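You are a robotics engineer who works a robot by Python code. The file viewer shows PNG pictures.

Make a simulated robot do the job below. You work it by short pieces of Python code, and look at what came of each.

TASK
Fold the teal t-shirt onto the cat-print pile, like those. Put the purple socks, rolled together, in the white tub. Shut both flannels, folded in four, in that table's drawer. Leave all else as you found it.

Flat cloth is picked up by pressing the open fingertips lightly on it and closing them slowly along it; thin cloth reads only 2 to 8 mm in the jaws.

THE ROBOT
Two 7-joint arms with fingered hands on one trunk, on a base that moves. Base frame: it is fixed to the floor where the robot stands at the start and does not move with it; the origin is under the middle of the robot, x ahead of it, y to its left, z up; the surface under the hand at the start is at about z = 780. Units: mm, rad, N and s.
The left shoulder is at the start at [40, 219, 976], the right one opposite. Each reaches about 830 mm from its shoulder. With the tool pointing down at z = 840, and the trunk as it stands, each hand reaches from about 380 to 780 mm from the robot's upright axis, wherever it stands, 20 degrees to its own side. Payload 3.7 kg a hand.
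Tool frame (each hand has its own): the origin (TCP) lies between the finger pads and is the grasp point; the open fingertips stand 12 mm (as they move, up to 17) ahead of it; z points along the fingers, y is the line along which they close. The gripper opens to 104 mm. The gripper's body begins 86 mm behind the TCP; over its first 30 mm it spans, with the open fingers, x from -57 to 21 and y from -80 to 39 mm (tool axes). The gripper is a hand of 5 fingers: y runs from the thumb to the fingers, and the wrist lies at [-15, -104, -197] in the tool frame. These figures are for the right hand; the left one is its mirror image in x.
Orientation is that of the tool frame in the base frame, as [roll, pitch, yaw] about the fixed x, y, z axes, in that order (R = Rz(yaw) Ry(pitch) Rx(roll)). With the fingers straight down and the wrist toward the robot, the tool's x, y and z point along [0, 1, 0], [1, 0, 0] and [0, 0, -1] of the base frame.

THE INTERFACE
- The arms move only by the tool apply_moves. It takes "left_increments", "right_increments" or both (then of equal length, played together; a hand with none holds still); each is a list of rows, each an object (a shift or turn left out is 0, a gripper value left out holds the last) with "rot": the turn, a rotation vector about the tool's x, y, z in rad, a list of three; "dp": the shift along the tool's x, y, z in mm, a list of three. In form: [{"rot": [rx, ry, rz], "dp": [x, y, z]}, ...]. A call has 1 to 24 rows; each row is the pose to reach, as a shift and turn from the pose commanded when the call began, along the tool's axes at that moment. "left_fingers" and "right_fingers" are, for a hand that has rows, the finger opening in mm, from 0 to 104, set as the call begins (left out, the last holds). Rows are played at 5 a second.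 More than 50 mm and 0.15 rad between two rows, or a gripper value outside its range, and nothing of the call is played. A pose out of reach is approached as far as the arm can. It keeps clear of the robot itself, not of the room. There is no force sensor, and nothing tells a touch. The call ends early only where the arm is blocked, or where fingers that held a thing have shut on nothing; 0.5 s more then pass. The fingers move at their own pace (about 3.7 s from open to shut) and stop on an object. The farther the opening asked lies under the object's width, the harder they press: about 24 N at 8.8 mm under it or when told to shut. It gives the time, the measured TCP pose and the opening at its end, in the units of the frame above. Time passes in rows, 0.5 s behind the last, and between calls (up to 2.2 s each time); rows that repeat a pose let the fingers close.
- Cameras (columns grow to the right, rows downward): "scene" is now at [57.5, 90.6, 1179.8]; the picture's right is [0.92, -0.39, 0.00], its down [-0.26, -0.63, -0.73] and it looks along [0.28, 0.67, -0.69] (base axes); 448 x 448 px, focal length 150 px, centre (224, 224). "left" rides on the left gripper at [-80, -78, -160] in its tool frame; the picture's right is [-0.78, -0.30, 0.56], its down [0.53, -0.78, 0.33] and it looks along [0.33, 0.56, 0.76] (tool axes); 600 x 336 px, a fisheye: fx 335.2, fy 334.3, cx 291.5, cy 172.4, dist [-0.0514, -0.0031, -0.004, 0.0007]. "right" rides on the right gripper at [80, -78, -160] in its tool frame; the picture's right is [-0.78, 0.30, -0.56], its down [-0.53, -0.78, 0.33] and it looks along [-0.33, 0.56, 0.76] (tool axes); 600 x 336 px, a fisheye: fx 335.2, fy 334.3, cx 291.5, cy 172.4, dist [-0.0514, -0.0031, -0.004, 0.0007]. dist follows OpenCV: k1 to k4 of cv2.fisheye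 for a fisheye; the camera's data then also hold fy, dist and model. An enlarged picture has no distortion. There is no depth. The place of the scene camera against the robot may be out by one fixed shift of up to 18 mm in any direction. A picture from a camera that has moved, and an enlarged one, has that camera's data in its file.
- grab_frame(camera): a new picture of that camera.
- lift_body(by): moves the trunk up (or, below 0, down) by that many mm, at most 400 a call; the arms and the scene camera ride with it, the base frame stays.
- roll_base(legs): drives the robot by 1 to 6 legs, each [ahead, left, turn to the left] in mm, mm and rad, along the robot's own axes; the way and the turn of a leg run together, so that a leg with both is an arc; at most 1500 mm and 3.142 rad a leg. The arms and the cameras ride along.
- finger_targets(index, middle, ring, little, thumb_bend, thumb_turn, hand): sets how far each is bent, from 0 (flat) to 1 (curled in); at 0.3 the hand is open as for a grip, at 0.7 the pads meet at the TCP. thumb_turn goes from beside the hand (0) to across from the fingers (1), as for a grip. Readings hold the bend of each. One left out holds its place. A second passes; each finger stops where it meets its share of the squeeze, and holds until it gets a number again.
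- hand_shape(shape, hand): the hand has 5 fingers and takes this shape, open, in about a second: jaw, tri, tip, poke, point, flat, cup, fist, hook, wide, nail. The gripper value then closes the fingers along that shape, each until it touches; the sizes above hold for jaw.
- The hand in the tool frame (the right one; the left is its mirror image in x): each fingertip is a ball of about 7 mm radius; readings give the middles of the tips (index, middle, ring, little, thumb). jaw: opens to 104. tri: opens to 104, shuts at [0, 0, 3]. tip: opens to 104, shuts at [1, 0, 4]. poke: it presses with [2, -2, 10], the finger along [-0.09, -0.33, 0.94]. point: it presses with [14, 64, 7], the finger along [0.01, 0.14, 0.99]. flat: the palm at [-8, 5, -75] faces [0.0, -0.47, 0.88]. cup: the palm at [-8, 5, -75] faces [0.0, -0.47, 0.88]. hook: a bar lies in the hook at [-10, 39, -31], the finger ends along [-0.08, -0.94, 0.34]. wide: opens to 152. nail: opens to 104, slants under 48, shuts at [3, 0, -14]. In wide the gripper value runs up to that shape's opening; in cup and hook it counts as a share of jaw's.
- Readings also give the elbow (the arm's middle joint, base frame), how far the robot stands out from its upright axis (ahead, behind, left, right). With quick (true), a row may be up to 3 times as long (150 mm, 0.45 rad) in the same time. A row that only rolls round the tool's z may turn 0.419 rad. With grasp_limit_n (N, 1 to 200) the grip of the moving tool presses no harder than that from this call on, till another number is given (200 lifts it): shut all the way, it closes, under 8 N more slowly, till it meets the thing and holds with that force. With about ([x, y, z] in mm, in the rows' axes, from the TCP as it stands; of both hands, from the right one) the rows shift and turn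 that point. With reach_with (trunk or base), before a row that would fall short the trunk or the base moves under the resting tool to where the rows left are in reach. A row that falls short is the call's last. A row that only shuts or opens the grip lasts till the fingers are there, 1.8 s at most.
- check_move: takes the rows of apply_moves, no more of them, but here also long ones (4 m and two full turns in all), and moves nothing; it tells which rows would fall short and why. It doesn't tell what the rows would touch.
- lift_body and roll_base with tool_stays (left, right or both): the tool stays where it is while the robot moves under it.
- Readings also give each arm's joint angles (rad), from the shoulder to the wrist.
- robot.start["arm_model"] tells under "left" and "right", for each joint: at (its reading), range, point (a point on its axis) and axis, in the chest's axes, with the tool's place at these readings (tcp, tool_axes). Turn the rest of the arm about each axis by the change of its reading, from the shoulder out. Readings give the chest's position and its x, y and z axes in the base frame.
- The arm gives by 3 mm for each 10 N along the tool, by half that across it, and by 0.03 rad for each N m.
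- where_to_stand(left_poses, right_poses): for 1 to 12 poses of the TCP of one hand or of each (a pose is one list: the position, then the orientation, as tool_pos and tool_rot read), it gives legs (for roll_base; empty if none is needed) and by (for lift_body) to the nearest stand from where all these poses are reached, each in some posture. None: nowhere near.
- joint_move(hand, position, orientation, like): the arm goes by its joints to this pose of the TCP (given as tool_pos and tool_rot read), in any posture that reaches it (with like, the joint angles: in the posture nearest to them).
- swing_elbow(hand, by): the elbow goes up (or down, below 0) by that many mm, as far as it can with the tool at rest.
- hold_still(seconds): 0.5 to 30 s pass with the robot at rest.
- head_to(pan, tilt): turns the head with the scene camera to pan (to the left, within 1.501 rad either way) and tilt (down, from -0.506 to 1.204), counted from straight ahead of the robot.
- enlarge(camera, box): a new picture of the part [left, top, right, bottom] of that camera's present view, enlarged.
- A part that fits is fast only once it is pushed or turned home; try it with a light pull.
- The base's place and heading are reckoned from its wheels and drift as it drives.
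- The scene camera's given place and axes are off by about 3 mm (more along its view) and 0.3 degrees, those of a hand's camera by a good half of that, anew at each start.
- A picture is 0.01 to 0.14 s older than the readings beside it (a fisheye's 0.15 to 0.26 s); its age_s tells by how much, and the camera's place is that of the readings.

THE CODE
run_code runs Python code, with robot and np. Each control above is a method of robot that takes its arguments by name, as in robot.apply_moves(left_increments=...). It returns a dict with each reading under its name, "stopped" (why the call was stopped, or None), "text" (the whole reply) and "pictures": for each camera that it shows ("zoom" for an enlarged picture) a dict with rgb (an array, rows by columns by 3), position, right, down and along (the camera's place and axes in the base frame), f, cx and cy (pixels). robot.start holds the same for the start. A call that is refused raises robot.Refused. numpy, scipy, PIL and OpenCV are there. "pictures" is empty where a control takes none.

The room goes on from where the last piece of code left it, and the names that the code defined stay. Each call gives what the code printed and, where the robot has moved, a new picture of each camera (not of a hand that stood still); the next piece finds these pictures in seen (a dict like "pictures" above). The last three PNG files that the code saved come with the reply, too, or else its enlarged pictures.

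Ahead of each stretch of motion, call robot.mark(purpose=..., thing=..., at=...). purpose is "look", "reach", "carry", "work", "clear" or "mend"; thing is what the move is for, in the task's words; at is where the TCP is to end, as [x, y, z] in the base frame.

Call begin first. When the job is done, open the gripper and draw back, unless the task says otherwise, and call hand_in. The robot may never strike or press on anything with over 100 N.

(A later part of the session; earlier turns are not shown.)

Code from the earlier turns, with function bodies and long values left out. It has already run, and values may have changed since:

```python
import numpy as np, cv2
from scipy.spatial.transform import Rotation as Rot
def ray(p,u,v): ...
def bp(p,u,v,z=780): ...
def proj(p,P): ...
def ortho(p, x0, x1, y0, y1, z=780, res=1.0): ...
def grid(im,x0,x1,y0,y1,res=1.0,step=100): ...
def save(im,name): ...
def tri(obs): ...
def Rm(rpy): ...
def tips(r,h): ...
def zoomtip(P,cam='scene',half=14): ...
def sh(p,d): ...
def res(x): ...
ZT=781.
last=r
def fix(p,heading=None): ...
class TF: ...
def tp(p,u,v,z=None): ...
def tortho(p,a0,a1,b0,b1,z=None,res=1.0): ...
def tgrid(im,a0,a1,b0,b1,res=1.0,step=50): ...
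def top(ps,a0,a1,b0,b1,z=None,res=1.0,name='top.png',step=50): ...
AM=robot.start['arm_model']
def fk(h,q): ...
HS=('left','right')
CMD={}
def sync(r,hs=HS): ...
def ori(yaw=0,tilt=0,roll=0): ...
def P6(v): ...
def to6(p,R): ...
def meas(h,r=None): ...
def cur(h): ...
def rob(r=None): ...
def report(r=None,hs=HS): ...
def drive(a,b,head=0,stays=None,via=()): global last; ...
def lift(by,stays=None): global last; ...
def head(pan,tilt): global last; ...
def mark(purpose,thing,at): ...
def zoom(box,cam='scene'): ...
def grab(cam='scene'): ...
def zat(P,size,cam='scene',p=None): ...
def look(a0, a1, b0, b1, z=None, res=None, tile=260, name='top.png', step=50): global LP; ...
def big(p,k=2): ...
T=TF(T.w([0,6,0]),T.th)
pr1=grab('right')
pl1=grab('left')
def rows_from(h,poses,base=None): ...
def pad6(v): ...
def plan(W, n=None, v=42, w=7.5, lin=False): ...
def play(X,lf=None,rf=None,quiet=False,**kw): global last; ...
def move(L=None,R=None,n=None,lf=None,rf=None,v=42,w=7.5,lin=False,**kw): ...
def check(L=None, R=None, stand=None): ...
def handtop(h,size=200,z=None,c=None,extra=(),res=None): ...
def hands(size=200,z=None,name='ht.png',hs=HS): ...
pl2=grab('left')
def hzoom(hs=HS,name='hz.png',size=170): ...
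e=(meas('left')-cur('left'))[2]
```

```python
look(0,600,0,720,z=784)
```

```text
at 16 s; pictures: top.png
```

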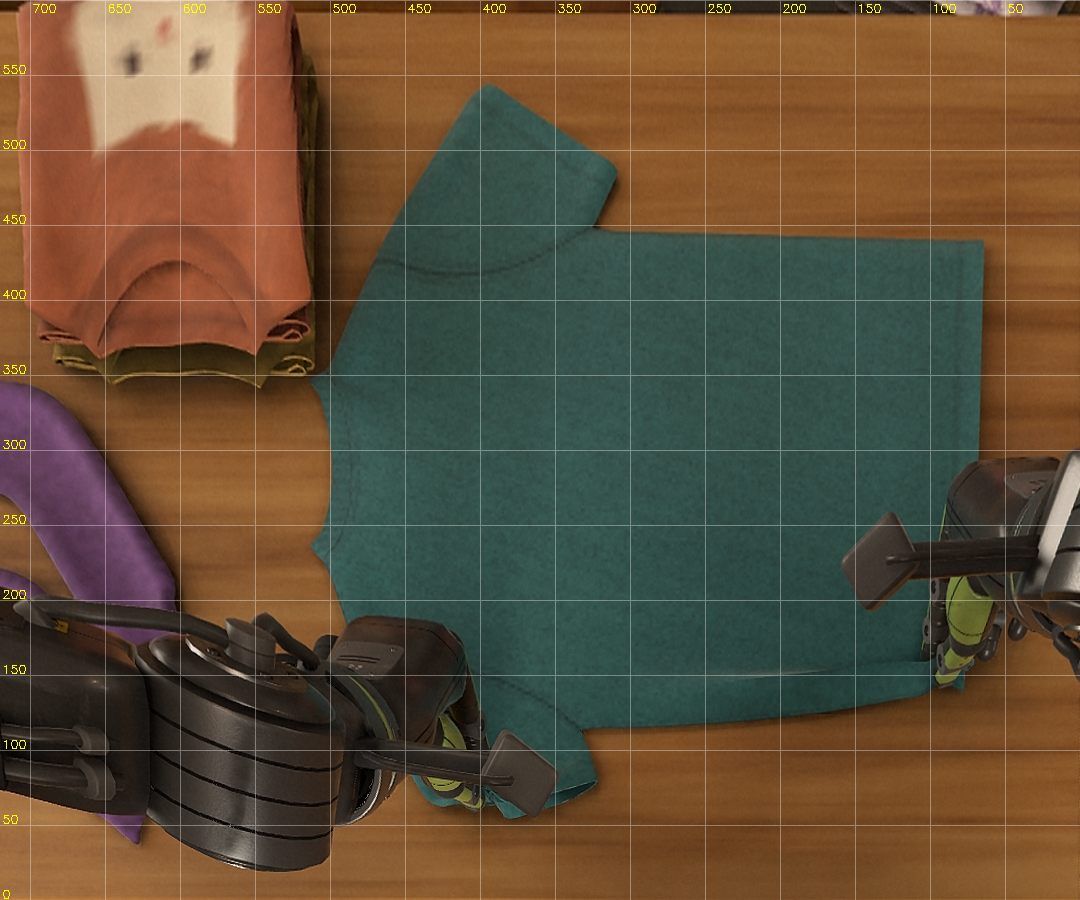

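```python
Lw=[(80,394,835,-5,0),(125,394,880,-6,-3),(195,393,896,-8,-8),(268,392,872,-10,-14),(312,392,815,-12,-18)]
Rw=[(158,89,808,5,0),(168,89,820,5,-3),(185,89,825,5,-8),(203,89,820,5,-14),(212,89,808,5,-18)]
check(L=Lw,R=Rw)
mark('work','teal t-shirt',Lw[-1])
move(L=Lw,R=Rw,n=[3,3,3,3,4])
look(0,600,0,720,z=786); hzoom(size=220)
```

```text
left hand would fall short: row 4, 5 (row 4: joint 1, 2 at its end (1 is at the shoulder); short by 38.0 mm and 0.052 rad; another posture of the arm reaches the last pose; with reach_with the robot looks for a place from which the rows are in reach)
left fingertips at the last pose, as now bent (base frame): [[675.0, 295.0, 810.0], [671.0, 312.0, 811.0], [666.0, 328.0, 815.0], [669.0, 344.0, 827.0], [662.0, 300.0, 815.0]]
right fingertips at the last pose, as now bent (base frame): [[686.0, -9.0, 805.0], [695.0, -26.0, 804.0], [699.0, -41.0, 808.0], [711.0, -53.0, 821.0], [678.0, -22.0, 809.0]]
t 19.0 stopped None robot [-332.8  230.6    0.1 1084.8]
  left meas [232.8 392.4 888.8  -9.2 -11.    0.1] err [-79.2   0.4  73.8   2.8   7.    0.1] w 0.0 elbow [ -37.  611. 1186.]
     q [-1.155, 2.557, 1.002, 1.562, 1.588, -0.925, 0.824] bend [0.67, 0.71, 0.72, 0.72, 0.7, 1.0]
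     tips [[235.9, 385.2, 882.6], [237.0, 402.0, 883.7], [236.6, 419.2, 887.7], [242.3, 433.6, 900.7], [224.3, 395.4, 885.8]]
  right meas [197.8  89.3 823.6   5.1 -12.1   0.3] err [-14.2   0.3  15.6   0.1   5.9   0.3] w 0.0 elbow [ -35. -170. 1052.]
     q [1.438, 0.672, -1.532, 1.691, -2.037, 1.281, -2.155] bend [0.69, 0.71, 0.72, 0.72, 0.7, 1.0]
     tips [[199.2, 97.3, 819.0], [201.6, 79.2, 818.5], [200.5, 62.1, 823.0], [205.2, 46.6, 835.1], [187.4, 87.2, 821.7]]
at 20 s; pictures: scene, right, left, top.png, hz.png
```

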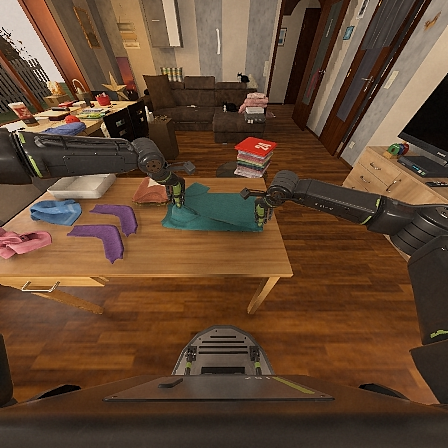

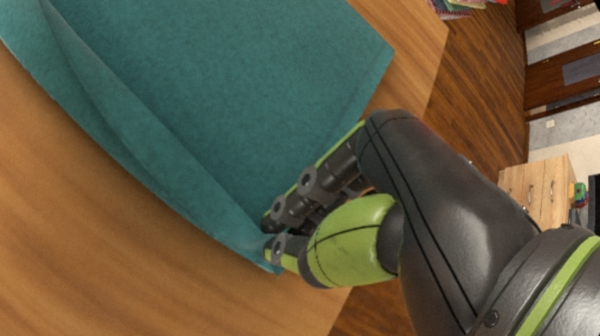

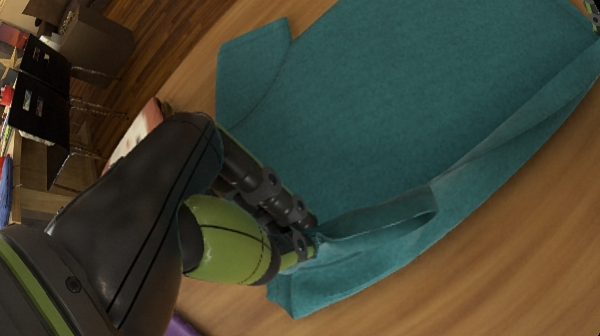

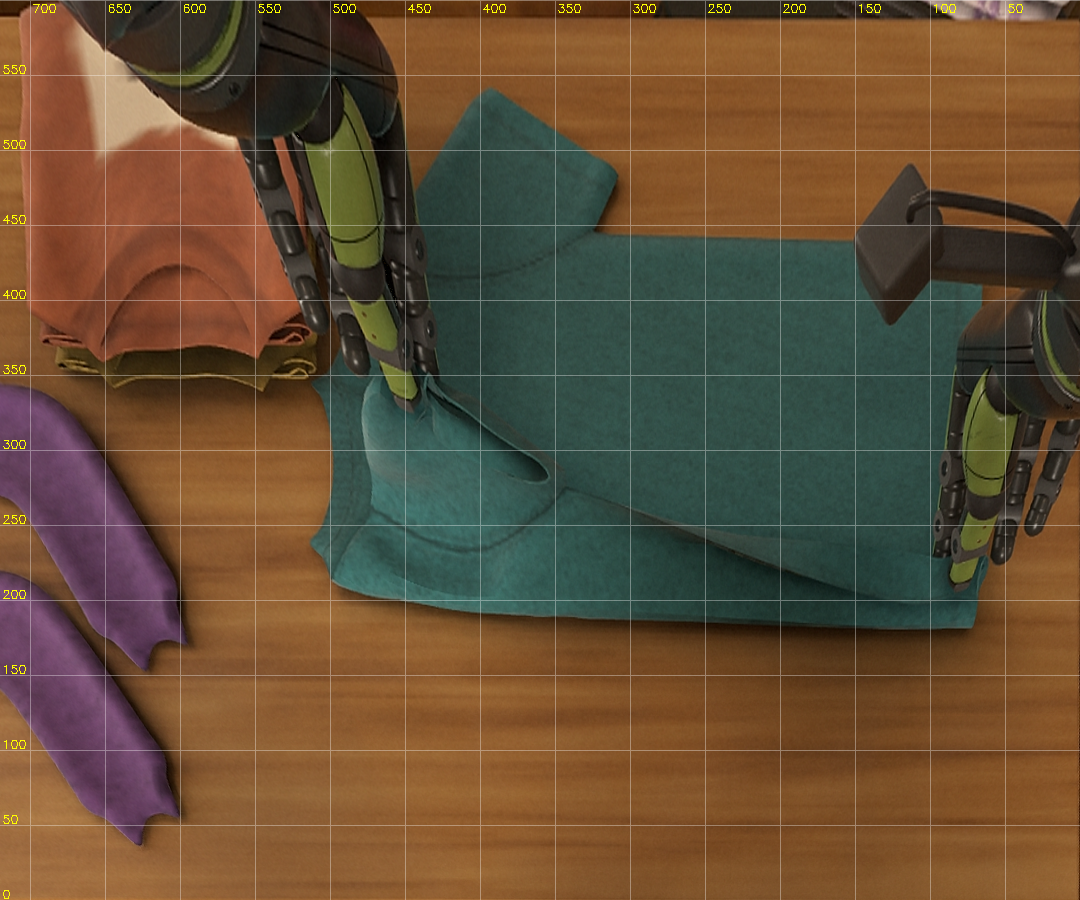

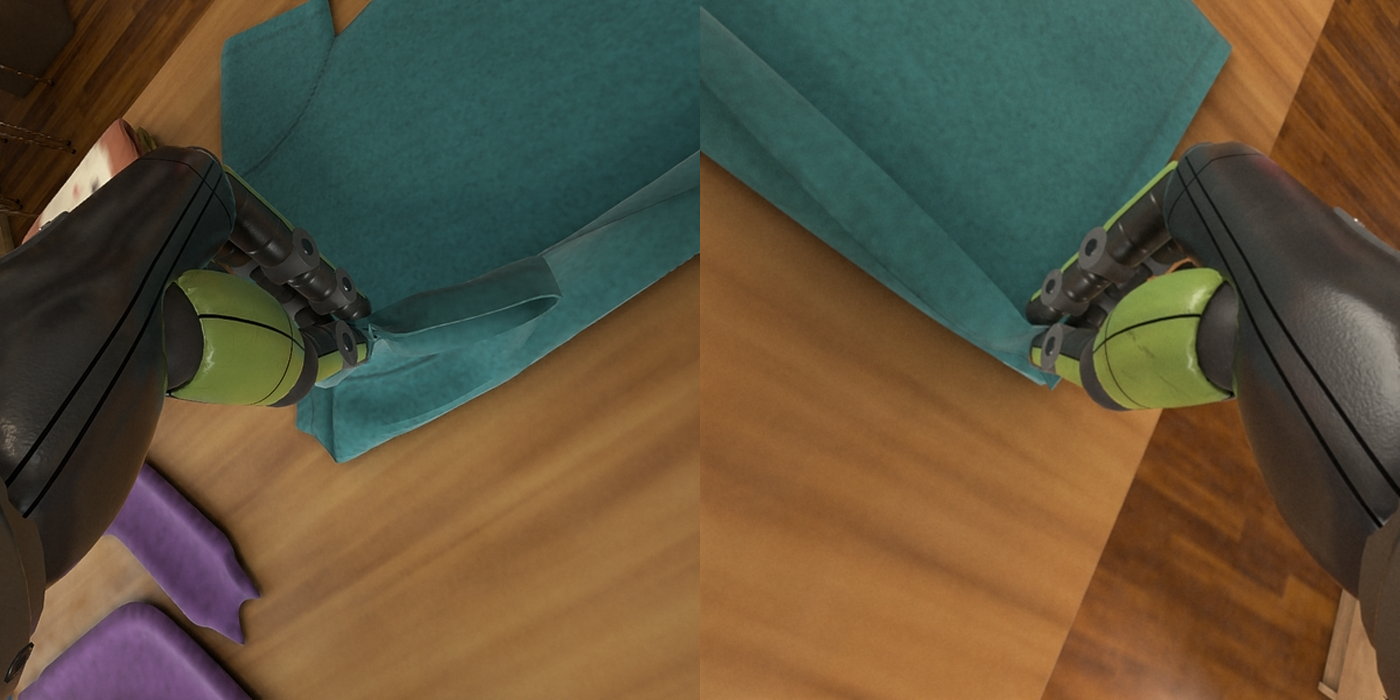

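```python
sync(last)
Lw=[tuple(cur('left')),(268,392,872,-10,-14),(312,392,815,-12,-18),(350,392,815,-12,-18),(380,392,860,-12,-10)]
Rw=[tuple(cur('right')),(203,89,820,5,-14),(212,89,808,5,-18),(250,89,808,5,-18),(280,89,850,5,-10)]
for st in[(-230,250,0,1085),(-195,260,0,1085),(-195,260,0,1040),(-180,270,0,1060)]:
    print(st); check(L=Lw,R=Rw,stand=st)
```

```text
(-230, 250, 0, 1085)
left hand would fall short: row 3, 4, 5 (row 3: joint 1, 2 at its end (1 is at the shoulder); short by 49.0 mm and 0.052 rad; another posture of the arm reaches the last pose; with reach_with the robot looks for a place from which the rows are in reach)
left fingertips at the last pose, as now bent (base frame): [[651.0, 266.0, 854.0], [646.0, 283.0, 855.0], [641.0, 299.0, 859.0], [642.0, 314.0, 871.0], [637.0, 272.0, 857.0]]
right fingertips at the last pose, as now bent (base frame): [[661.0, -39.0, 845.0], [670.0, -56.0, 845.0], [674.0, -71.0, 849.0], [684.0, -84.0, 862.0], [653.0, -53.0, 848.0]]
(-195, 260, 0, 1085)
left hand would fall short: row 3, 4, 5 (row 3: joint 1, 2 at its end (1 is at the shoulder); short by 34.0 mm and 0.035 rad; another posture of the arm reaches the last pose; with reach_with the robot looks for a place from which the rows are in reach)
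left fingertips at the last pose, as now bent (base frame): [[622.0, 244.0, 854.0], [617.0, 261.0, 855.0], [612.0, 277.0, 859.0], [613.0, 292.0, 871.0], [608.0, 250.0, 857.0]]
right fingertips at the last pose, as now bent (base frame): [[632.0, -61.0, 845.0], [641.0, -78.0, 845.0], [645.0, -93.0, 849.0], [655.0, -106.0, 862.0], [625.0, -75.0, 848.0]]
(-195, 260, 0, 1040)
left hand would fall short: row 3, 4, 5 (row 3: joint 1, 2 at its end (1 is at the shoulder); short by 11.0 mm and 0.017 rad; another posture of the arm reaches the last pose; with reach_with the robot looks for a place from which the rows are in reach)
left fingertips at the last pose, as now bent (base frame): [[622.0, 244.0, 899.0], [617.0, 261.0, 900.0], [612.0, 277.0, 904.0], [613.0, 292.0, 916.0], [608.0, 250.0, 902.0]]
right fingertips at the last pose, as now bent (base frame): [[632.0, -61.0, 890.0], [641.0, -77.0, 890.0], [645.0, -93.0, 894.0], [655.0, -106.0, 907.0], [624.0, -74.0, 893.0]]
(-180, 270, 0, 1060)
left hand would fall short: row 3, 4, 5 (row 3: joint 1, 2 at its end (1 is at the shoulder); short by 21.0 mm and 0.017 rad; another posture of the arm reaches the last pose; with reach_with the robot looks for a place from which the rows are in reach)
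left fingertips at the last pose, as now bent (base frame): [[612.0, 229.0, 879.0], [607.0, 246.0, 880.0], [602.0, 262.0, 884.0], [603.0, 278.0, 896.0], [598.0, 235.0, 882.0]]
right fingertips at the last pose, as now bent (base frame): [[622.0, -76.0, 870.0], [631.0, -92.0, 870.0], [635.0, -108.0, 874.0], [645.0, -121.0, 887.0], [614.0, -89.0, 873.0]]
at 20 s; pictures: scene
```

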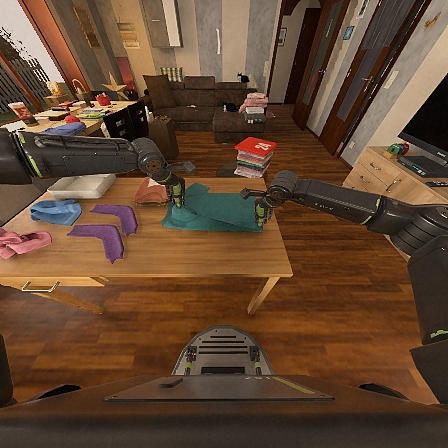

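```python
def zero_model(h):
    m=AM[h]; R=np.eye(3); axs=[]
    for i in range(7):
        ax=np.array(m['axis'][i]); ax=ax/np.linalg.norm(ax); axs.append(R@ax); R=R@Rot.from_rotvec(ax*(0-m['at'][i])).as_matrix()
    p,Rt,pts=fk(h,np.zeros(7))
    return np.round(axs),pts,p,Rt
ZM={h:zero_model(h) for h in HS}
for h in HS: print(ZM[h][0].tolist())
def wrap(x): return (x+np.pi)%(2*np.pi)-np.pi
def rv(ax,q): return Rot.from_rotvec(np.array(ax)*q).as_matrix()
def dec3(R,a1,a2,a3):
    # both solutions of R=rv(a1)rv(a2)rv(a3), coordinate axes
    nm=''.join('XYZ'[int(np.argmax(np.abs(a)))] for a in(a1,a2,a3)); sg=np.array([a.sum() for a in(a1,a2,a3)])
    e=Rot.from_matrix(R).as_euler(nm)
    e2=np.array([e[0]+np.pi,-e[1] if nm[0]==nm[2] else np.pi-e[1],e[2]+np.pi])
    return [wrap(e*sg),wrap(e2*sg)]
import warnings; warnings.filterwarnings('ignore')
def iks(h,v6,stand,nsw=72):
    ax,pts,p0_,Rt=ZM[h]; p,R=P6(v6)
    Rb=rv([0,0,1],T.th+np.radians(stand[2])); p=Rb.T@(p-T.w([stand[0],stand[1],stand[3]])); R=Rb.T@R
    S,E,W=pts[1],pts[3],pts[5]; Wt=p+R@(Rt.T@(W-p0_)); D=np.linalg.norm(Wt-S)
    qs=np.linspace(0.13,2.513,300); u=E-S; f_=W-E
    ds=np.array([np.linalg.norm(u+x) for x in Rot.from_rotvec(np.outer(qs,ax[3])).apply(f_)])
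    if D>ds.max() or D<ds.min(): return [],D
    q4=np.interp(-D,-ds,qs); w0=u+rv(ax[3],q4)@f_; n=(Wt-S)/D
    c=np.cross(w0/D,n); Ra=rv(c/np.linalg.norm(c),np.arccos(np.clip(w0@n/D,-1,1)))
    rng=np.array(AM[h]['range']); out=[]
    for ps in np.linspace(-np.pi,np.pi,nsw,endpoint=False):
        Ru=rv(n,ps)@Ra; Rw=(Ru@rv(ax[3],q4)).T@R@Rt.T; el=S+Ru@u
        for s in dec3(Ru,*ax[:3]):
            for w_ in dec3(Rw,*ax[4:]):
                q=np.r_[s,q4,w_]; mg=np.minimum(q-rng[:,0],rng[:,1]-q)
                if mg.min()>0: out.append((q,np.delete(mg,3).min(),T.t(Rb@el+T.w([stand[0],stand[1],stand[3]]))))
    return out,D
def branch(q): return ('F' if q[1]>np.pi/2 and q[0]<0.5 else 'N')+('+' if q[5]>0 else '-')
def ikrep(h,v6,stand,zmin=860):
    o,D=iks(h,v6,stand); s='%s %s D=%d '%(h,np.round(v6).astype(int).tolist(),D)
    for b in('N+','N-','F+','F-'):
        c=[x for x in o if branch(x[0])==b and (x[2][2]>zmin or x[2][0]<-80)]
        if c:
            best=max(c,key=lambda x:x[1]); s+=' | %s m=%.2f q=%s'%(b,best[1],np.round(best[0],1).tolist())
    print(s); return o
ikrep('left',meas('left'),rob()); ikrep('right',meas('right'),rob())
for st in[(-195,260,0,1085),(-195,260,0,1030),(-195,260,0,1000)]:
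    print(st)
    for w_ in Lw: ikrep('left',w_,st)
    for w_ in Rw[:3]: ikrep('right',w_,st)
```

```text
[[0.0, -1.0, -0.0], [1.0, -0.0, 0.0], [-0.0, -0.0, 1.0], [0.0, -1.0, -0.0], [-0.0, -0.0, 1.0], [0.0, -1.0, -0.0], [-0.0, -0.0, 1.0]]
[[0.0, -1.0, -0.0], [-1.0, 0.0, -0.0], [0.0, 0.0, -1.0], [-0.0, -1.0, -0.0], [0.0, 0.0, -1.0], [-0.0, -1.0, -0.0], [0.0, 0.0, -1.0]]
left [233, 392, 889, -9, -11, 0] D=465  | N+ m=0.66 q=[1.8, 0.6, -1.9, 1.5, -1.7, 1.1, -2.3] | N- m=0.81 q=[1.7, 0.7, -1.8, 1.5, 1.4, -1.2, 0.8]
right [198, 89, 824, 5, -12, 0] D=438  | N+ m=0.84 q=[1.6, 0.7, -1.7, 1.7, -2.0, 1.2, -2.1] | N- m=0.84 q=[1.6, 0.7, -1.7, 1.7, 1.2, -1.2, 1.0]
(-195, 260, 0, 1085)
left [233, 392, 889, -9, -11, 0] D=332  | N+ m=0.71 q=[1.8, 0.8, -1.7, 2.1, -1.9, 1.3, -1.9] | N- m=0.71 q=[1.8, 0.8, -1.7, 2.1, 1.2, -1.3, 1.2] | F+ m=0.12 q=[-1.0, 2.4, 1.0, 2.1, -1.8, 1.0, -1.8] | F- m=0.12 q=[-1.0, 2.4, 1.0, 2.1, 1.4, -1.0, 1.3]
left [268, 392, 872, -10, -14] D=378  | N+ m=0.74 q=[1.7, 0.7, -1.7, 1.9, -1.9, 1.3, -2.1] | N- m=0.74 q=[1.7, 0.7, -1.7, 1.9, 1.3, -1.3, 1.1] | F+ m=0.05 q=[-1.1, 2.5, 1.0, 1.9, -1.7, 1.0, -2.0] | F- m=0.05 q=[-1.1, 2.5, 1.0, 1.9, 1.4, -1.0, 1.1]
left [312, 392, 815, -12, -18] D=440  | N+ m=0.74 q=[1.6, 0.6, -1.7, 1.7, -1.8, 1.2, -2.3] | N- m=0.82 q=[1.6, 0.6, -1.7, 1.7, 1.3, -1.2, 0.9]
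left [350, 392, 815, -12, -18] D=477  | N+ m=0.65 q=[1.7, 0.5, -1.9, 1.5, -1.7, 1.0, -2.4] | N- m=0.84 q=[1.6, 0.6, -1.7, 1.5, 1.3, -1.2, 0.8]
left [380, 392, 860, -12, -10] D=474  | N+ m=0.66 q=[1.7, 0.6, -1.8, 1.5, -1.8, 1.1, -2.3] | N- m=0.85 q=[1.6, 0.6, -1.7, 1.5, 1.3, -1.1, 0.8]
right [198, 89, 824, 5, -12, 0] D=299  | N+ m=0.73 q=[1.6, 0.9, -1.8, 2.3, -2.1, 1.3, -1.8] | N- m=0.73 q=[1.6, 0.9, -1.8, 2.3, 1.0, -1.3, 1.3] | F+ m=0.14 q=[-1.0, 2.4, 0.7, 2.3, -2.0, 0.9, -1.6] | F- m=0.14 q=[-1.0, 2.4, 0.7, 2.3, 1.1, -0.9, 1.6]
right [203, 89, 820, 5, -14] D=311  | N+ m=0.74 q=[1.6, 0.9, -1.8, 2.2, -2.1, 1.3, -1.8] | N- m=0.74 q=[1.6, 0.9, -1.8, 2.2, 1.1, -1.3, 1.3] | F+ m=0.12 q=[-1.0, 2.4, 0.7, 2.2, -2.0, 0.9, -1.6] | F- m=0.12 q=[-1.0, 2.4, 0.7, 2.2, 1.2, -0.9, 1.5]
right [212, 89, 808, 5, -18] D=336  | N+ m=0.75 q=[1.6, 0.9, -1.8, 2.1, -2.0, 1.3, -1.9] | N- m=0.75 q=[1.6, 0.9, -1.8, 2.1, 1.2, -1.3, 1.2] | F+ m=0.06 q=[-1.1, 2.4, 0.8, 2.1, -1.9, 0.9, -1.8] | F- m=0.06 q=[-1.1, 2.4, 0.8, 2.1, 1.3, -0.9, 1.4]
(-195, 260, 0, 1030)
left [233, 392, 889, -9, -11, 0] D=339  | N+ m=0.73 q=[2.0, 0.8, -1.8, 2.1, -1.7, 1.3, -2.0] | N- m=0.73 q=[2.0, 0.8, -1.8, 2.1, 1.4, -1.3, 1.2] | F+ m=0.16 q=[-0.9, 2.4, 1.1, 2.1, -1.6, 1.1, -1.9] | F- m=0.16 q=[-0.9, 2.4, 1.1, 2.1, 1.5, -1.1, 1.2]
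left [268, 392, 872, -10, -14] D=382  | N+ m=0.74 q=[1.9, 0.7, -1.8, 1.9, -1.7, 1.2, -2.1] | N- m=0.74 q=[1.9, 0.7, -1.8, 1.9, 1.5, -1.2, 1.0] | F+ m=0.10 q=[-1.0, 2.5, 1.1, 1.9, -1.6, 1.1, -2.1] | F- m=0.10 q=[-1.0, 2.5, 1.1, 1.9, 1.6, -1.1, 1.1]
left [312, 392, 815, -12, -18] D=437  | N+ m=0.73 q=[1.8, 0.6, -1.8, 1.7, -1.7, 1.2, -2.3] | N- m=0.75 q=[1.7, 0.6, -1.7, 1.7, 1.4, -1.3, 0.9]
left [350, 392, 815, -12, -18] D=475  | N+ m=0.61 q=[1.8, 0.5, -1.9, 1.5, -1.6, 1.1, -2.4] | N- m=0.76 q=[1.7, 0.6, -1.7, 1.5, 1.4, -1.2, 0.7]
left [380, 392, 860, -12, -10] D=476  | N+ m=0.62 q=[1.9, 0.6, -1.9, 1.5, -1.6, 1.1, -2.4] | N- m=0.82 q=[1.7, 0.6, -1.7, 1.5, 1.4, -1.2, 0.7]
right [198, 89, 824, 5, -12, 0] D=295  | N+ m=0.70 q=[1.8, 0.9, -1.8, 2.3, -1.9, 1.3, -1.8] | N- m=0.70 q=[1.8, 0.9, -1.8, 2.3, 1.2, -1.3, 1.3] | F+ m=0.22 q=[-0.9, 2.3, 0.8, 2.3, -1.8, 1.0, -1.7] | F- m=0.22 q=[-0.9, 2.3, 0.8, 2.3, 1.3, -1.0, 1.4]
right [203, 89, 820, 5, -14] D=307  | N+ m=0.70 q=[1.8, 0.9, -1.8, 2.2, -1.9, 1.3, -1.9] | N- m=0.70 q=[1.8, 0.9, -1.8, 2.2, 1.3, -1.3, 1.3] | F+ m=0.20 q=[-0.9, 2.4, 0.8, 2.2, -1.8, 1.0, -1.8] | F- m=0.20 q=[-0.9, 2.4, 0.8, 2.2, 1.4, -1.0, 1.4]
right [212, 89, 808, 5, -18] D=331  | N+ m=0.70 q=[1.8, 0.9, -1.8, 2.1, -1.8, 1.3, -1.9] | N- m=0.70 q=[1.8, 0.9, -1.8, 2.1, 1.3, -1.3, 1.2] | F+ m=0.16 q=[-1.0, 2.4, 0.9, 2.1, -1.7, 1.0, -1.9] | F- m=0.16 q=[-1.0, 2.4, 0.9, 2.1, 1.4, -1.0, 1.3]
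(-195, 260, 0, 1000)
left [233, 392, 889, -9, -11, 0] D=346  | N+ m=0.71 q=[2.1, 0.8, -1.8, 2.1, -1.6, 1.3, -2.0] | N- m=0.71 q=[2.1, 0.8, -1.8, 2.1, 1.5, -1.3, 1.1] | F+ m=0.18 q=[-1.0, 2.4, 1.2, 2.1, -1.6, 1.2, -2.0] | F- m=0.18 q=[-1.0, 2.4, 1.2, 2.1, 1.6, -1.2, 1.1]
left [268, 392, 872, -10, -14] D=388  | N+ m=0.72 q=[2.0, 0.7, -1.8, 1.9, -1.6, 1.3, -2.1] | N- m=0.72 q=[2.0, 0.7, -1.8, 1.9, 1.5, -1.3, 1.0] | F+ m=0.10 q=[-1.0, 2.5, 1.1, 1.9, -1.5, 1.1, -2.1] | F- m=0.10 q=[-1.0, 2.5, 1.1, 1.9, 1.6, -1.1, 1.0]
left [312, 392, 815, -12, -18] D=438  | N+ m=0.71 q=[1.8, 0.6, -1.8, 1.7, -1.6, 1.2, -2.3] | N- m=0.75 q=[1.8, 0.6, -1.8, 1.7, 1.5, -1.2, 0.8]
left [350, 392, 815, -12, -18] D=476  | N+ m=0.59 q=[1.8, 0.6, -1.8, 1.5, -1.6, 1.2, -2.4] | N- m=0.76 q=[1.8, 0.6, -1.8, 1.5, 1.5, -1.2, 0.7]
left [380, 392, 860, -12, -10] D=480  | N+ m=0.59 q=[1.9, 0.6, -1.9, 1.5, -1.6, 1.1, -2.4] | N- m=0.78 q=[1.8, 0.6, -1.7, 1.5, 1.5, -1.2, 0.7]
right [198, 89, 824, 5, -12, 0] D=298  | N+ m=0.68 q=[1.9, 0.9, -1.8, 2.3, -1.8, 1.3, -1.9] | N- m=0.68 q=[1.9, 0.9, -1.8, 2.3, 1.3, -1.3, 1.3] | F+ m=0.25 q=[-0.9, 2.3, 0.9, 2.3, -1.7, 1.1, -1.8] | F- m=0.25 q=[-0.9, 2.3, 0.9, 2.3, 1.4, -1.1, 1.3]
right [203, 89, 820, 5, -14] D=309  | N+ m=0.67 q=[1.9, 0.9, -1.8, 2.2, -1.8, 1.3, -1.9] | N- m=0.67 q=[1.9, 0.9, -1.8, 2.2, 1.4, -1.3, 1.2] | F+ m=0.22 q=[-0.9, 2.3, 1.0, 2.2, -1.7, 1.1, -1.9] | F- m=0.22 q=[-0.9, 2.3, 1.0, 2.2, 1.4, -1.1, 1.3]
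right [212, 89, 808, 5, -18] D=333  | N+ m=0.67 q=[1.8, 0.9, -1.8, 2.1, -1.7, 1.3, -2.0] | N- m=0.67 q=[1.8, 0.9, -1.8, 2.1, 1.4, -1.3, 1.2] | F+ m=0.18 q=[-0.9, 2.4, 0.9, 2.1, -1.6, 1.0, -1.9] | F- m=0.18 q=[-0.9, 2.4, 0.9, 2.1, 1.5, -1.0, 1.2]
at 20 s; pictures: none, as the robot has not moved
```

```python
def play(X,lf=None,rf=None,quiet=False,force=False,**kw):
    global last
    N=len(next(iter(X.values()))); nc=int(np.ceil(N/24)); cuts=np.linspace(0,N,nc+1).round().astype(int)
    if not force:
        idx=np.unique(np.linspace(0,N-1,min(N,24)).round().astype(int))
        c=robot.check_move(**{h+'_increments':rows_from(h,[P6(x) for x in X[h][idx]]) for h in X})
        if 'every row is in reach' not in c['text']: raise Exception('NOT PLAYED: '+c['text'])
    for i in range(nc):
        args=dict(kw); Ps={}
        for h in X:
            Ps[h]=[P6(x) for x in X[h][cuts[i]:cuts[i+1]]]; args[h+'_increments']=rows_from(h,Ps[h])
        if i==0:
            if lf is not None: args['left_fingers']=float(lf)
            if rf is not None: args['right_fingers']=float(rf)
        last=robot.apply_moves(**args)
        for h in X: CMD[h]=Ps[h][-1]
        far=any(np.linalg.norm(np.array(last[h+'_tool_pos'])-CMD[h][0])>14 for h in X)
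        if last['stopped'] or far:
            report(hs=tuple(X)); print(last['text'][:300]); sync(last,tuple(X)); raise Exception('STOPPED '+str(last['stopped']))
    if not quiet: report(hs=tuple(X))
    return last
st=(-188,262,0,1085)
for w_ in[(233,392,889,-9,-11),(270,392,868,-14,-4),(312,392,810,-20,2),(350,392,812,-20,8),(370,392,850,-20,10)]: ikrep('left',w_,st)
mark('work','teal t-shirt',(312,392,810))
drive(-188,262,0,stays='both'); report()
```

```text
left [233, 392, 889, -9, -11] D=326  | N+ m=0.71 q=[1.9, 0.8, -1.9, 2.1, -1.9, 1.2, -1.9] | N- m=0.71 q=[1.9, 0.8, -1.9, 2.1, 1.3, -1.2, 1.3] | F+ m=0.12 q=[-1.0, 2.4, 1.0, 2.1, -1.8, 1.0, -1.8] | F- m=0.12 q=[-1.0, 2.4, 1.0, 2.1, 1.3, -1.0, 1.3]
left [270, 392, 868, -14, -4] D=338  | N+ m=0.78 q=[1.7, 0.8, -1.8, 2.1, -2.1, 1.2, -2.0] | N- m=0.80 q=[1.7, 0.8, -1.8, 2.1, 1.1, -1.2, 1.2] | F+ m=0.08 q=[-1.0, 2.5, 0.8, 2.1, -2.0, 0.8, -1.8] | F- m=0.08 q=[-1.0, 2.5, 0.8, 2.1, 1.1, -0.8, 1.4]
left [312, 392, 810, -20, 2] D=371  | N+ m=0.56 q=[1.6, 0.8, -1.9, 2.0, -2.3, 0.9, -2.0] | N- m=0.97 q=[1.3, 0.8, -1.5, 2.0, 0.8, -1.0, 1.0] | F+ m=0.01 q=[-1.1, 2.5, 0.7, 2.0, -2.4, 0.6, -1.6] | F- m=0.01 q=[-1.1, 2.5, 0.7, 2.0, 0.8, -0.6, 1.5]
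left [350, 392, 812, -20, 8] D=392  | N+ m=0.45 q=[1.5, 0.8, -1.8, 1.9, -2.4, 0.8, -2.0] | N- m=1.04 q=[1.2, 0.8, -1.4, 1.9, 0.7, -1.0, 0.9]
left [370, 392, 850, -20, 10] D=400  | N+ m=0.54 q=[1.7, 0.8, -1.9, 1.8, -2.3, 0.8, -2.0] | N- m=1.04 q=[1.3, 0.8, -1.4, 1.8, 0.8, -1.0, 0.9] | F+ m=0.01 q=[-1.1, 2.6, 0.7, 1.8, -2.4, 0.5, -1.6] | F- m=0.01 q=[-1.1, 2.6, 0.7, 1.8, 0.7, -0.5, 1.6]
t 23.7 stopped None robot [-188.7  262.4   -0.1 1086. ]
  left meas [230.2 394.3 888.6  -8.9 -11.    0.2] err [0. 0. 0. 0. 0. 0.] w 0.0 elbow [  70.  671. 1217.]
     q [-0.988, 2.452, 0.946, 2.161, 1.347, -1.004, 1.353] bend [0.67, 0.71, 0.72, 0.72, 0.7, 1.0]
     tips [[233.3, 387.1, 882.4], [234.3, 403.9, 883.6], [233.9, 421.1, 887.6], [239.5, 435.5, 900.6], [221.6, 397.3, 885.6]]
  right meas [197.1  89.9 823.5   5.2 -12.5   0. ] err [0. 0. 0. 0. 0. 0.] w 0.0 elbow [  43. -208. 1052.]
     q [1.391, 0.972, -1.55, 2.279, -2.14, 1.4, -1.881] bend [0.7, 0.71, 0.72, 0.72, 0.7, 1.0]
     tips [[198.5, 98.0, 818.8], [200.9, 79.9, 818.5], [199.9, 62.8, 823.0], [204.6, 47.4, 835.2], [186.7, 87.9, 821.6]]
at 24 s; pictures: scene, left
```

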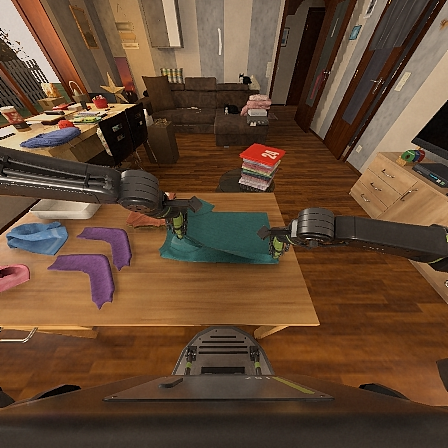

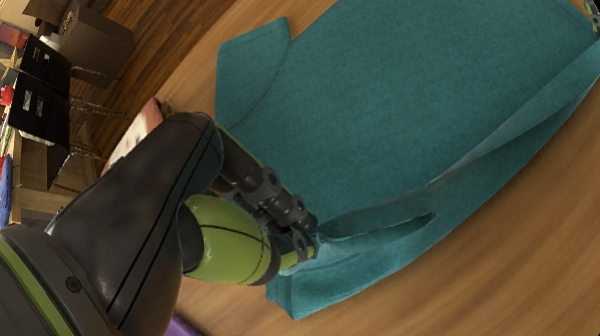

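```python
from scipy.ndimage import gaussian_filter1d
def edge(kind,pos,lo,hi,sign,rng=22,p=None):
    # kind 'a': line a=pos over b in lo..hi ; sign +1: brighter on the high side
    c=[pos,(lo+hi)/2,ZT] if kind=='a' else [(lo+hi)/2,pos,ZT]
    z=zat(c,(hi-lo)*1.5+40,p=p)
    box=(pos-rng,pos+rng,lo,hi) if kind=='a' else (lo,hi,pos-rng,pos+rng)
    im=tortho(z,*box,z=ZT,res=0.5).astype(float).mean(-1)
    pr_=im.mean(1) if kind=='a' else im.mean(0)
    g=-sign*gaussian_filter1d(pr_,1.5,order=1); i=np.argmax(g[4:-4])+4
    return pos+rng-0.5*i,g[i]
DEPTH=590.;LEN=1182.
def register(near=(),right=(),left=(),apply=True):
    global T
    p=grab(); rows=[];rhs=[]
    for lo,hi in near:
        e,g=edge('a',0,lo,hi,1,p=p); print('near',lo,hi,round(e,1),round(g,1)); rows.append([1,0,-(lo+hi)/2]); rhs.append(e)
    for lo,hi in right:
        e,g=edge('b',0,lo,hi,1,p=p); print('right',lo,hi,round(e,1),round(g,1)); rows.append([0,1,(lo+hi)/2]); rhs.append(e)
    for lo,hi in left:
        e,g=edge('b',LEN,lo,hi,-1,p=p); print('left',lo,hi,round(e,1),round(g,1)); rows.append([0,1,(lo+hi)/2]); rhs.append(e-LEN)
    x=np.linalg.lstsq(np.array(rows,float),np.array(rhs),rcond=None)[0]; print('shift',x[:2].round(1),'deg',np.degrees(x[2]).round(2))
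    if apply: T=TF(T.w([x[0],x[1],0]),T.th+x[2])
register(near=[(30,130),(250,350),(500,600)],right=[(20,120),(420,560)])
print(edge('a',590,20,150,-1))
report()
look(0,600,-20,720,z=786)
for zc_ in(1085,1030):
  for w_ in[(270,392,868,-10,-4),(312,392,810,-10,2),(312,392,810,0,5),(312,392,810,10,5),(350,392,812,0,8)]: ikrep('left',w_,(-188,262,0,zc_))
```

```text
near 30 130 -2.5 13.8
near 250 350 0.0 5.1
near 500 600 -3.0 12.6
right 20 120 -0.5 8.6
right 420 560 -0.5 7.9
shift [-1.6 -0.7] deg 0.04
(np.float64(597.0), np.float64(14.503117384445455))
t 23.7 stopped None robot [-186.9  263.2   -0.1 1086. ]
  left meas [232.1 394.8 888.6  -8.9 -11.    0.2] err [0. 0. 0. 0. 0. 0.] w 0.0 elbow [  72.  672. 1217.]
     q [-0.988, 2.452, 0.946, 2.161, 1.347, -1.004, 1.353] bend [0.67, 0.71, 0.72, 0.72, 0.7, 1.0]
     tips [[235.2, 387.7, 882.4], [236.2, 404.4, 883.6], [235.8, 421.7, 887.6], [241.5, 436.0, 900.6], [223.5, 397.8, 885.6]]
  right meas [198.8  90.5 823.5   5.1 -12.5   0. ] err [0. 0. 0. 0. 0. 0.] w 0.0 elbow [  44. -207. 1052.]
     q [1.391, 0.972, -1.55, 2.279, -2.14, 1.4, -1.881] bend [0.7, 0.71, 0.72, 0.72, 0.7, 1.0]
     tips [[200.1, 98.6, 818.8], [202.6, 80.4, 818.5], [201.6, 63.3, 823.0], [206.3, 47.9, 835.2], [188.4, 88.5, 821.6]]
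left [270, 392, 868, -10, -4] D=337  | N+ m=0.76 q=[1.7, 0.8, -1.8, 2.1, -2.1, 1.2, -1.9] | N- m=0.79 q=[1.7, 0.8, -1.8, 2.1, 1.0, -1.2, 1.2] | F+ m=0.07 q=[-1.0, 2.5, 0.8, 2.1, -2.0, 0.9, -1.7] | F- m=0.07 q=[-1.0, 2.5, 0.8, 2.1, 1.1, -0.9, 1.5]
left [312, 392, 810, -10, 2] D=366  | N+ m=0.50 q=[1.7, 0.7, -2.0, 2.0, -2.4, 1.0, -1.7] | N- m=0.87 q=[1.4, 0.8, -1.7, 2.0, 0.7, -1.1, 1.2]
left [312, 392, 810, 0, 5] D=357  | N+ m=0.41 q=[1.7, 0.7, -2.1, 2.0, -2.5, 1.1, -1.4] | N- m=0.76 q=[1.5, 0.7, -1.8, 2.0, 0.6, -1.2, 1.5]
left [312, 392, 810, 10, 5] D=362  | N+ m=0.44 q=[1.7, 0.6, -2.0, 2.0, -2.4, 1.3, -1.3] | N- m=0.64 q=[1.5, 0.7, -1.8, 2.0, 0.7, -1.4, 1.7]
left [350, 392, 812, 0, 8] D=385  | N+ m=0.39 q=[1.8, 0.6, -2.2, 1.9, -2.5, 1.0, -1.4] | N- m=0.82 q=[1.5, 0.7, -1.7, 1.9, 0.6, -1.2, 1.5]
left [270, 392, 868, -10, -4] D=339  | N+ m=0.75 q=[1.8, 0.8, -1.7, 2.1, -1.9, 1.3, -1.9] | N- m=0.75 q=[1.8, 0.8, -1.7, 2.1, 1.2, -1.3, 1.2] | F+ m=0.13 q=[-1.0, 2.4, 1.1, 2.1, -1.9, 1.0, -1.9] | F- m=0.13 q=[-1.0, 2.4, 1.1, 2.1, 1.3, -1.0, 1.3]
left [312, 392, 810, -10, 2] D=358  | N+ m=0.65 q=[1.7, 0.8, -1.9, 2.0, -2.2, 1.1, -1.8] | N- m=0.82 q=[1.5, 0.8, -1.6, 2.0, 0.9, -1.2, 1.2] | F+ m=0.06 q=[-1.1, 2.5, 0.8, 2.0, -2.2, 0.8, -1.6] | F- m=0.06 q=[-1.1, 2.5, 0.8, 2.0, 1.0, -0.8, 1.5]
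left [312, 392, 810, 0, 5] D=348  | N+ m=0.56 q=[1.8, 0.7, -2.0, 2.1, -2.3, 1.2, -1.6] | N- m=0.72 q=[1.7, 0.7, -1.8, 2.1, 0.8, -1.2, 1.5] | F+ m=0.03 q=[-1.1, 2.5, 0.9, 2.1, -2.3, 1.0, -1.4] | F- m=0.03 q=[-1.1, 2.5, 0.9, 2.1, 0.9, -1.0, 1.7]
left [312, 392, 810, 10, 5] D=352  | N+ m=0.57 q=[1.8, 0.7, -1.9, 2.0, -2.3, 1.3, -1.4] | N- m=0.65 q=[1.8, 0.7, -1.9, 2.0, 0.8, -1.3, 1.7]
left [350, 392, 812, 0, 8] D=376  | N+ m=0.52 q=[1.8, 0.7, -1.9, 1.9, -2.3, 1.1, -1.6] | N- m=0.78 q=[1.6, 0.7, -1.7, 1.9, 0.7, -1.2, 1.4] | F+ m=0.00 q=[-1.1, 2.6, 0.9, 1.9, -2.3, 1.0, -1.4] | F- m=0.00 q=[-1.1, 2.6, 0.9, 1.9, 0.8, -1.0, 1.7]
at 24 s; pictures: top.png
```

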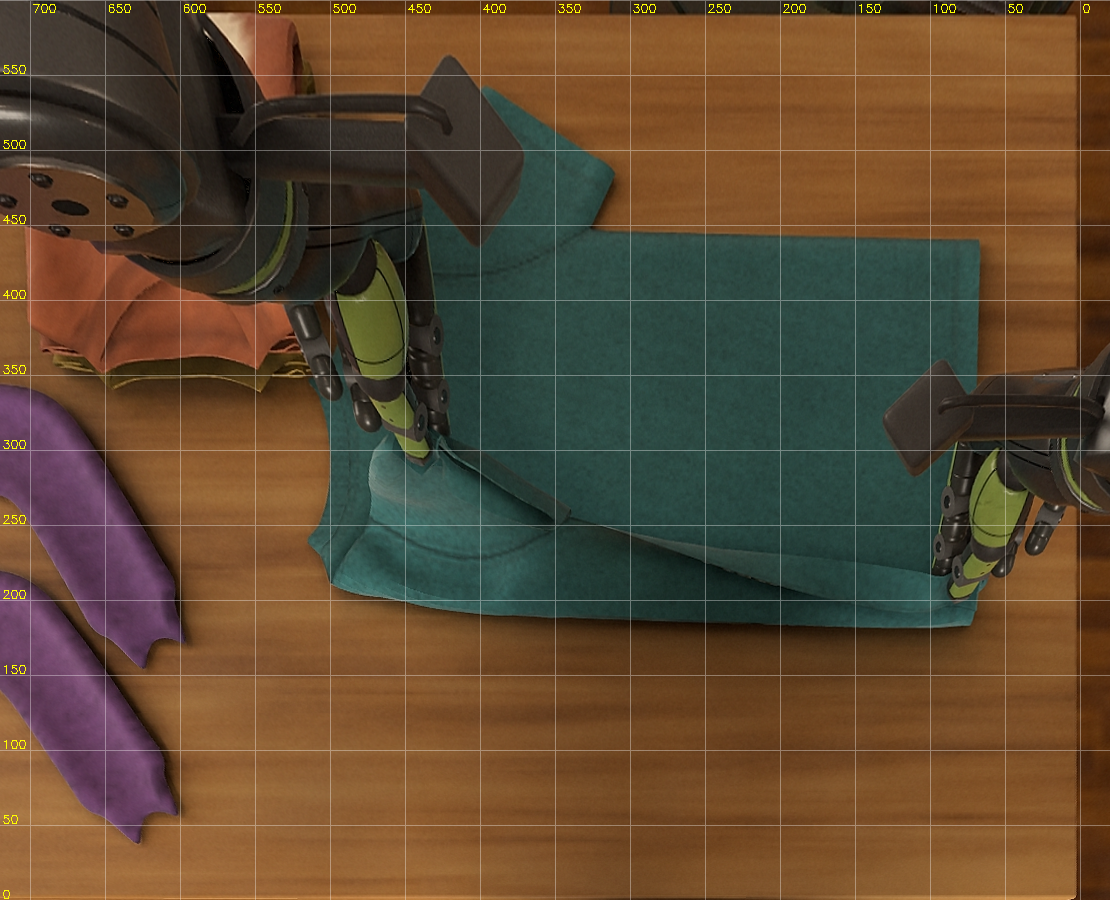

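```python
lift(-60,stays='both')
move(L=[(275,393,862,-14,-5),(314,393,812,-18,0)],R=[(207,90,818,5,-14),(216,90,807,5,-16)],n=[3,4])
look(100,600,-20,620,z=788); hzoom(size=220)
```

```text
t 28.0 stopped None robot [-187.   263.2   -0.1 1026.4]
  left meas [313.3 393.2 811.  -18.   -0.   -0. ] err [-0.7  0.2 -1.   0.  -0.  -0. ] w 0.0 elbow [  84.  674. 1128.]
     q [-1.114, 2.443, 0.93, 1.983, 1.107, -0.78, 1.216] bend [0.67, 0.71, 0.72, 0.72, 0.7, 1.0]
     tips [[316.3, 385.3, 805.7], [319.8, 401.7, 806.5], [321.4, 419.0, 809.8], [326.8, 433.2, 823.1], [305.6, 395.6, 806.7]]
  right meas [214.4  90.3 807.1   5.1 -15.7   0.3] err [-1.6  0.3  0.1  0.1  0.3  0.3] w 0.0 elbow [  55. -200. 1012.]
     q [1.487, 0.939, -1.477, 2.189, -1.936, 1.468, -1.974] bend [0.7, 0.71, 0.72, 0.72, 0.7, 1.0]
     tips [[215.4, 98.3, 802.4], [217.9, 80.1, 801.9], [217.1, 63.1, 806.5], [222.4, 47.6, 818.4], [203.9, 88.2, 805.8]]
at 28 s; pictures: scene, right, left, top.png, hz.png
```

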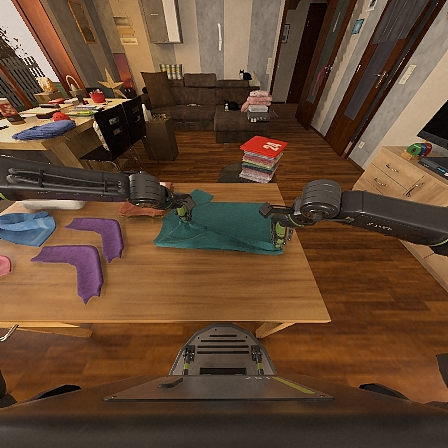

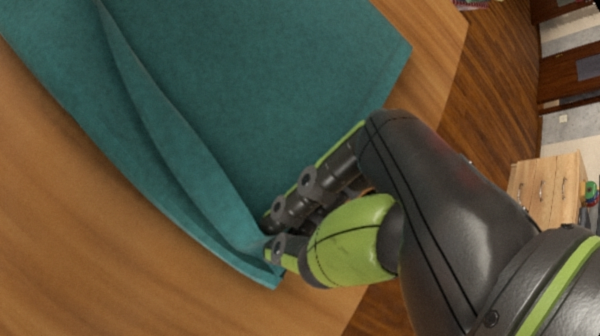

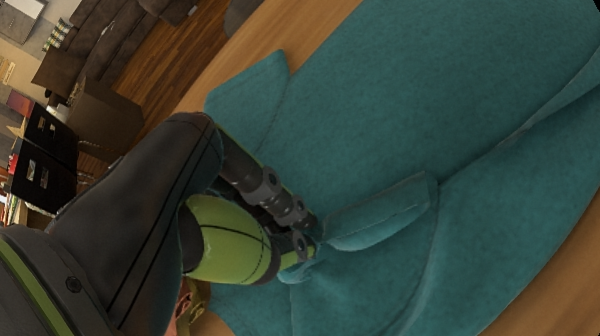

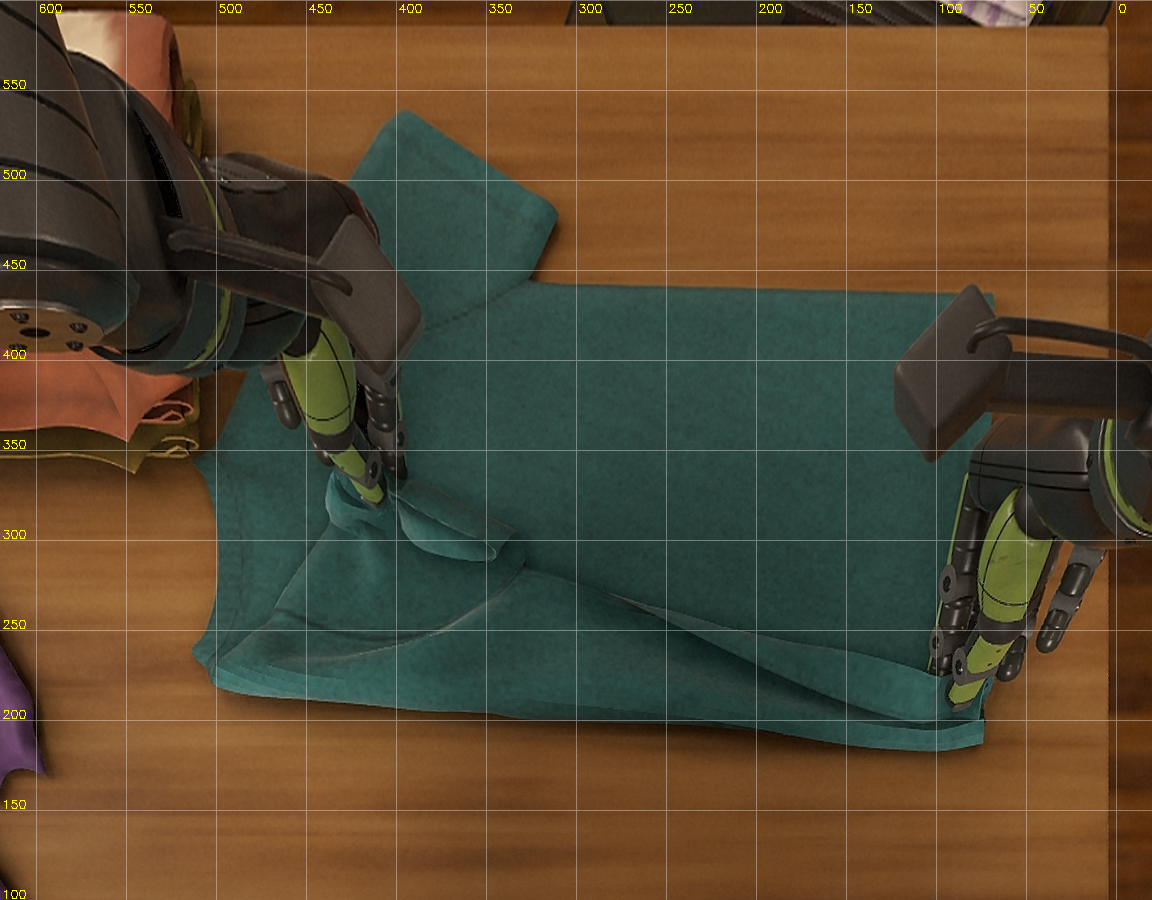

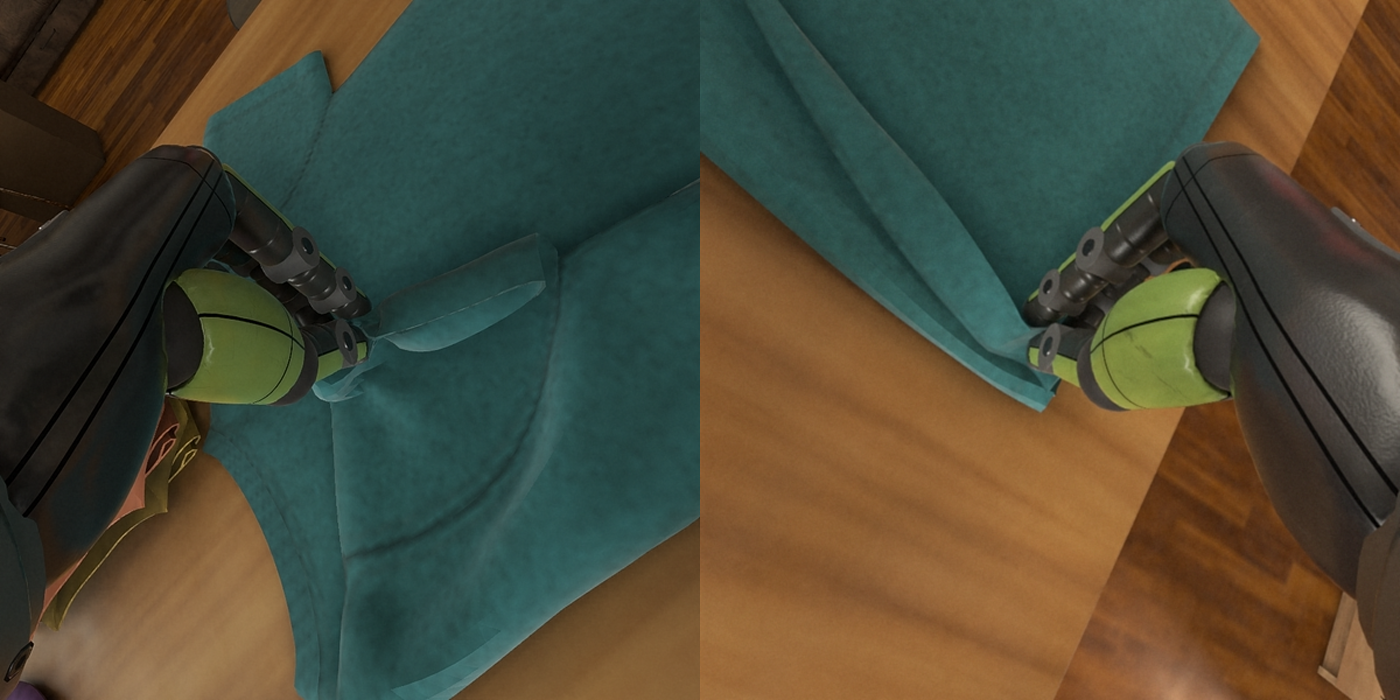

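```python
move(L=[(303,392,807,-20,0)],R=[(218,90,805,5,-14)],n=[2],quiet=True)
mark('clear','teal t-shirt',(330,392,810))
move(L=[(308,392,807,-20,0),(330,390,808,-24,2)],R=[(224,90,805,5,-10),(247,90,805,5,-4)],n=[2,5],lf=40,rf=40)
look(100,600,-20,620,z=788); hzoom(size=220)
```

```text
t 30.7 stopped None robot [-186.9  263.2   -0.1 1026.4]
  left meas [330.  390.2 807.  -23.7   2.   -0.2] err [ 0.   0.2 -1.   0.3 -0.  -0.2] w 40.7 elbow [  88.  673. 1124.]
     q [-1.131, 2.447, 0.913, 1.922, 1.119, -0.665, 1.091] bend [0.54, 0.55, 0.55, 0.54, 0.54, 1.0]
     tips [[351.9, 374.1, 803.9], [358.8, 389.1, 803.9], [365.5, 403.4, 807.8], [374.8, 417.7, 819.5], [303.8, 401.1, 802.2]]
  right meas [245.8  89.9 804.8   5.1  -4.1  -0.1] err [-1.2 -0.1 -0.2  0.1 -0.1 -0.1] w 40.0 elbow [  47. -205. 1004.]
     q [1.447, 0.965, -1.492, 2.232, -2.178, 1.382, -1.922] bend [0.54, 0.55, 0.54, 0.54, 0.54, 1.0]
     tips [[271.4, 98.2, 799.2], [272.9, 80.4, 799.2], [276.0, 64.7, 803.3], [280.3, 50.0, 814.7], [217.7, 87.7, 803.2]]
at 31 s; pictures: scene, right, left, top.png, hz.png
```

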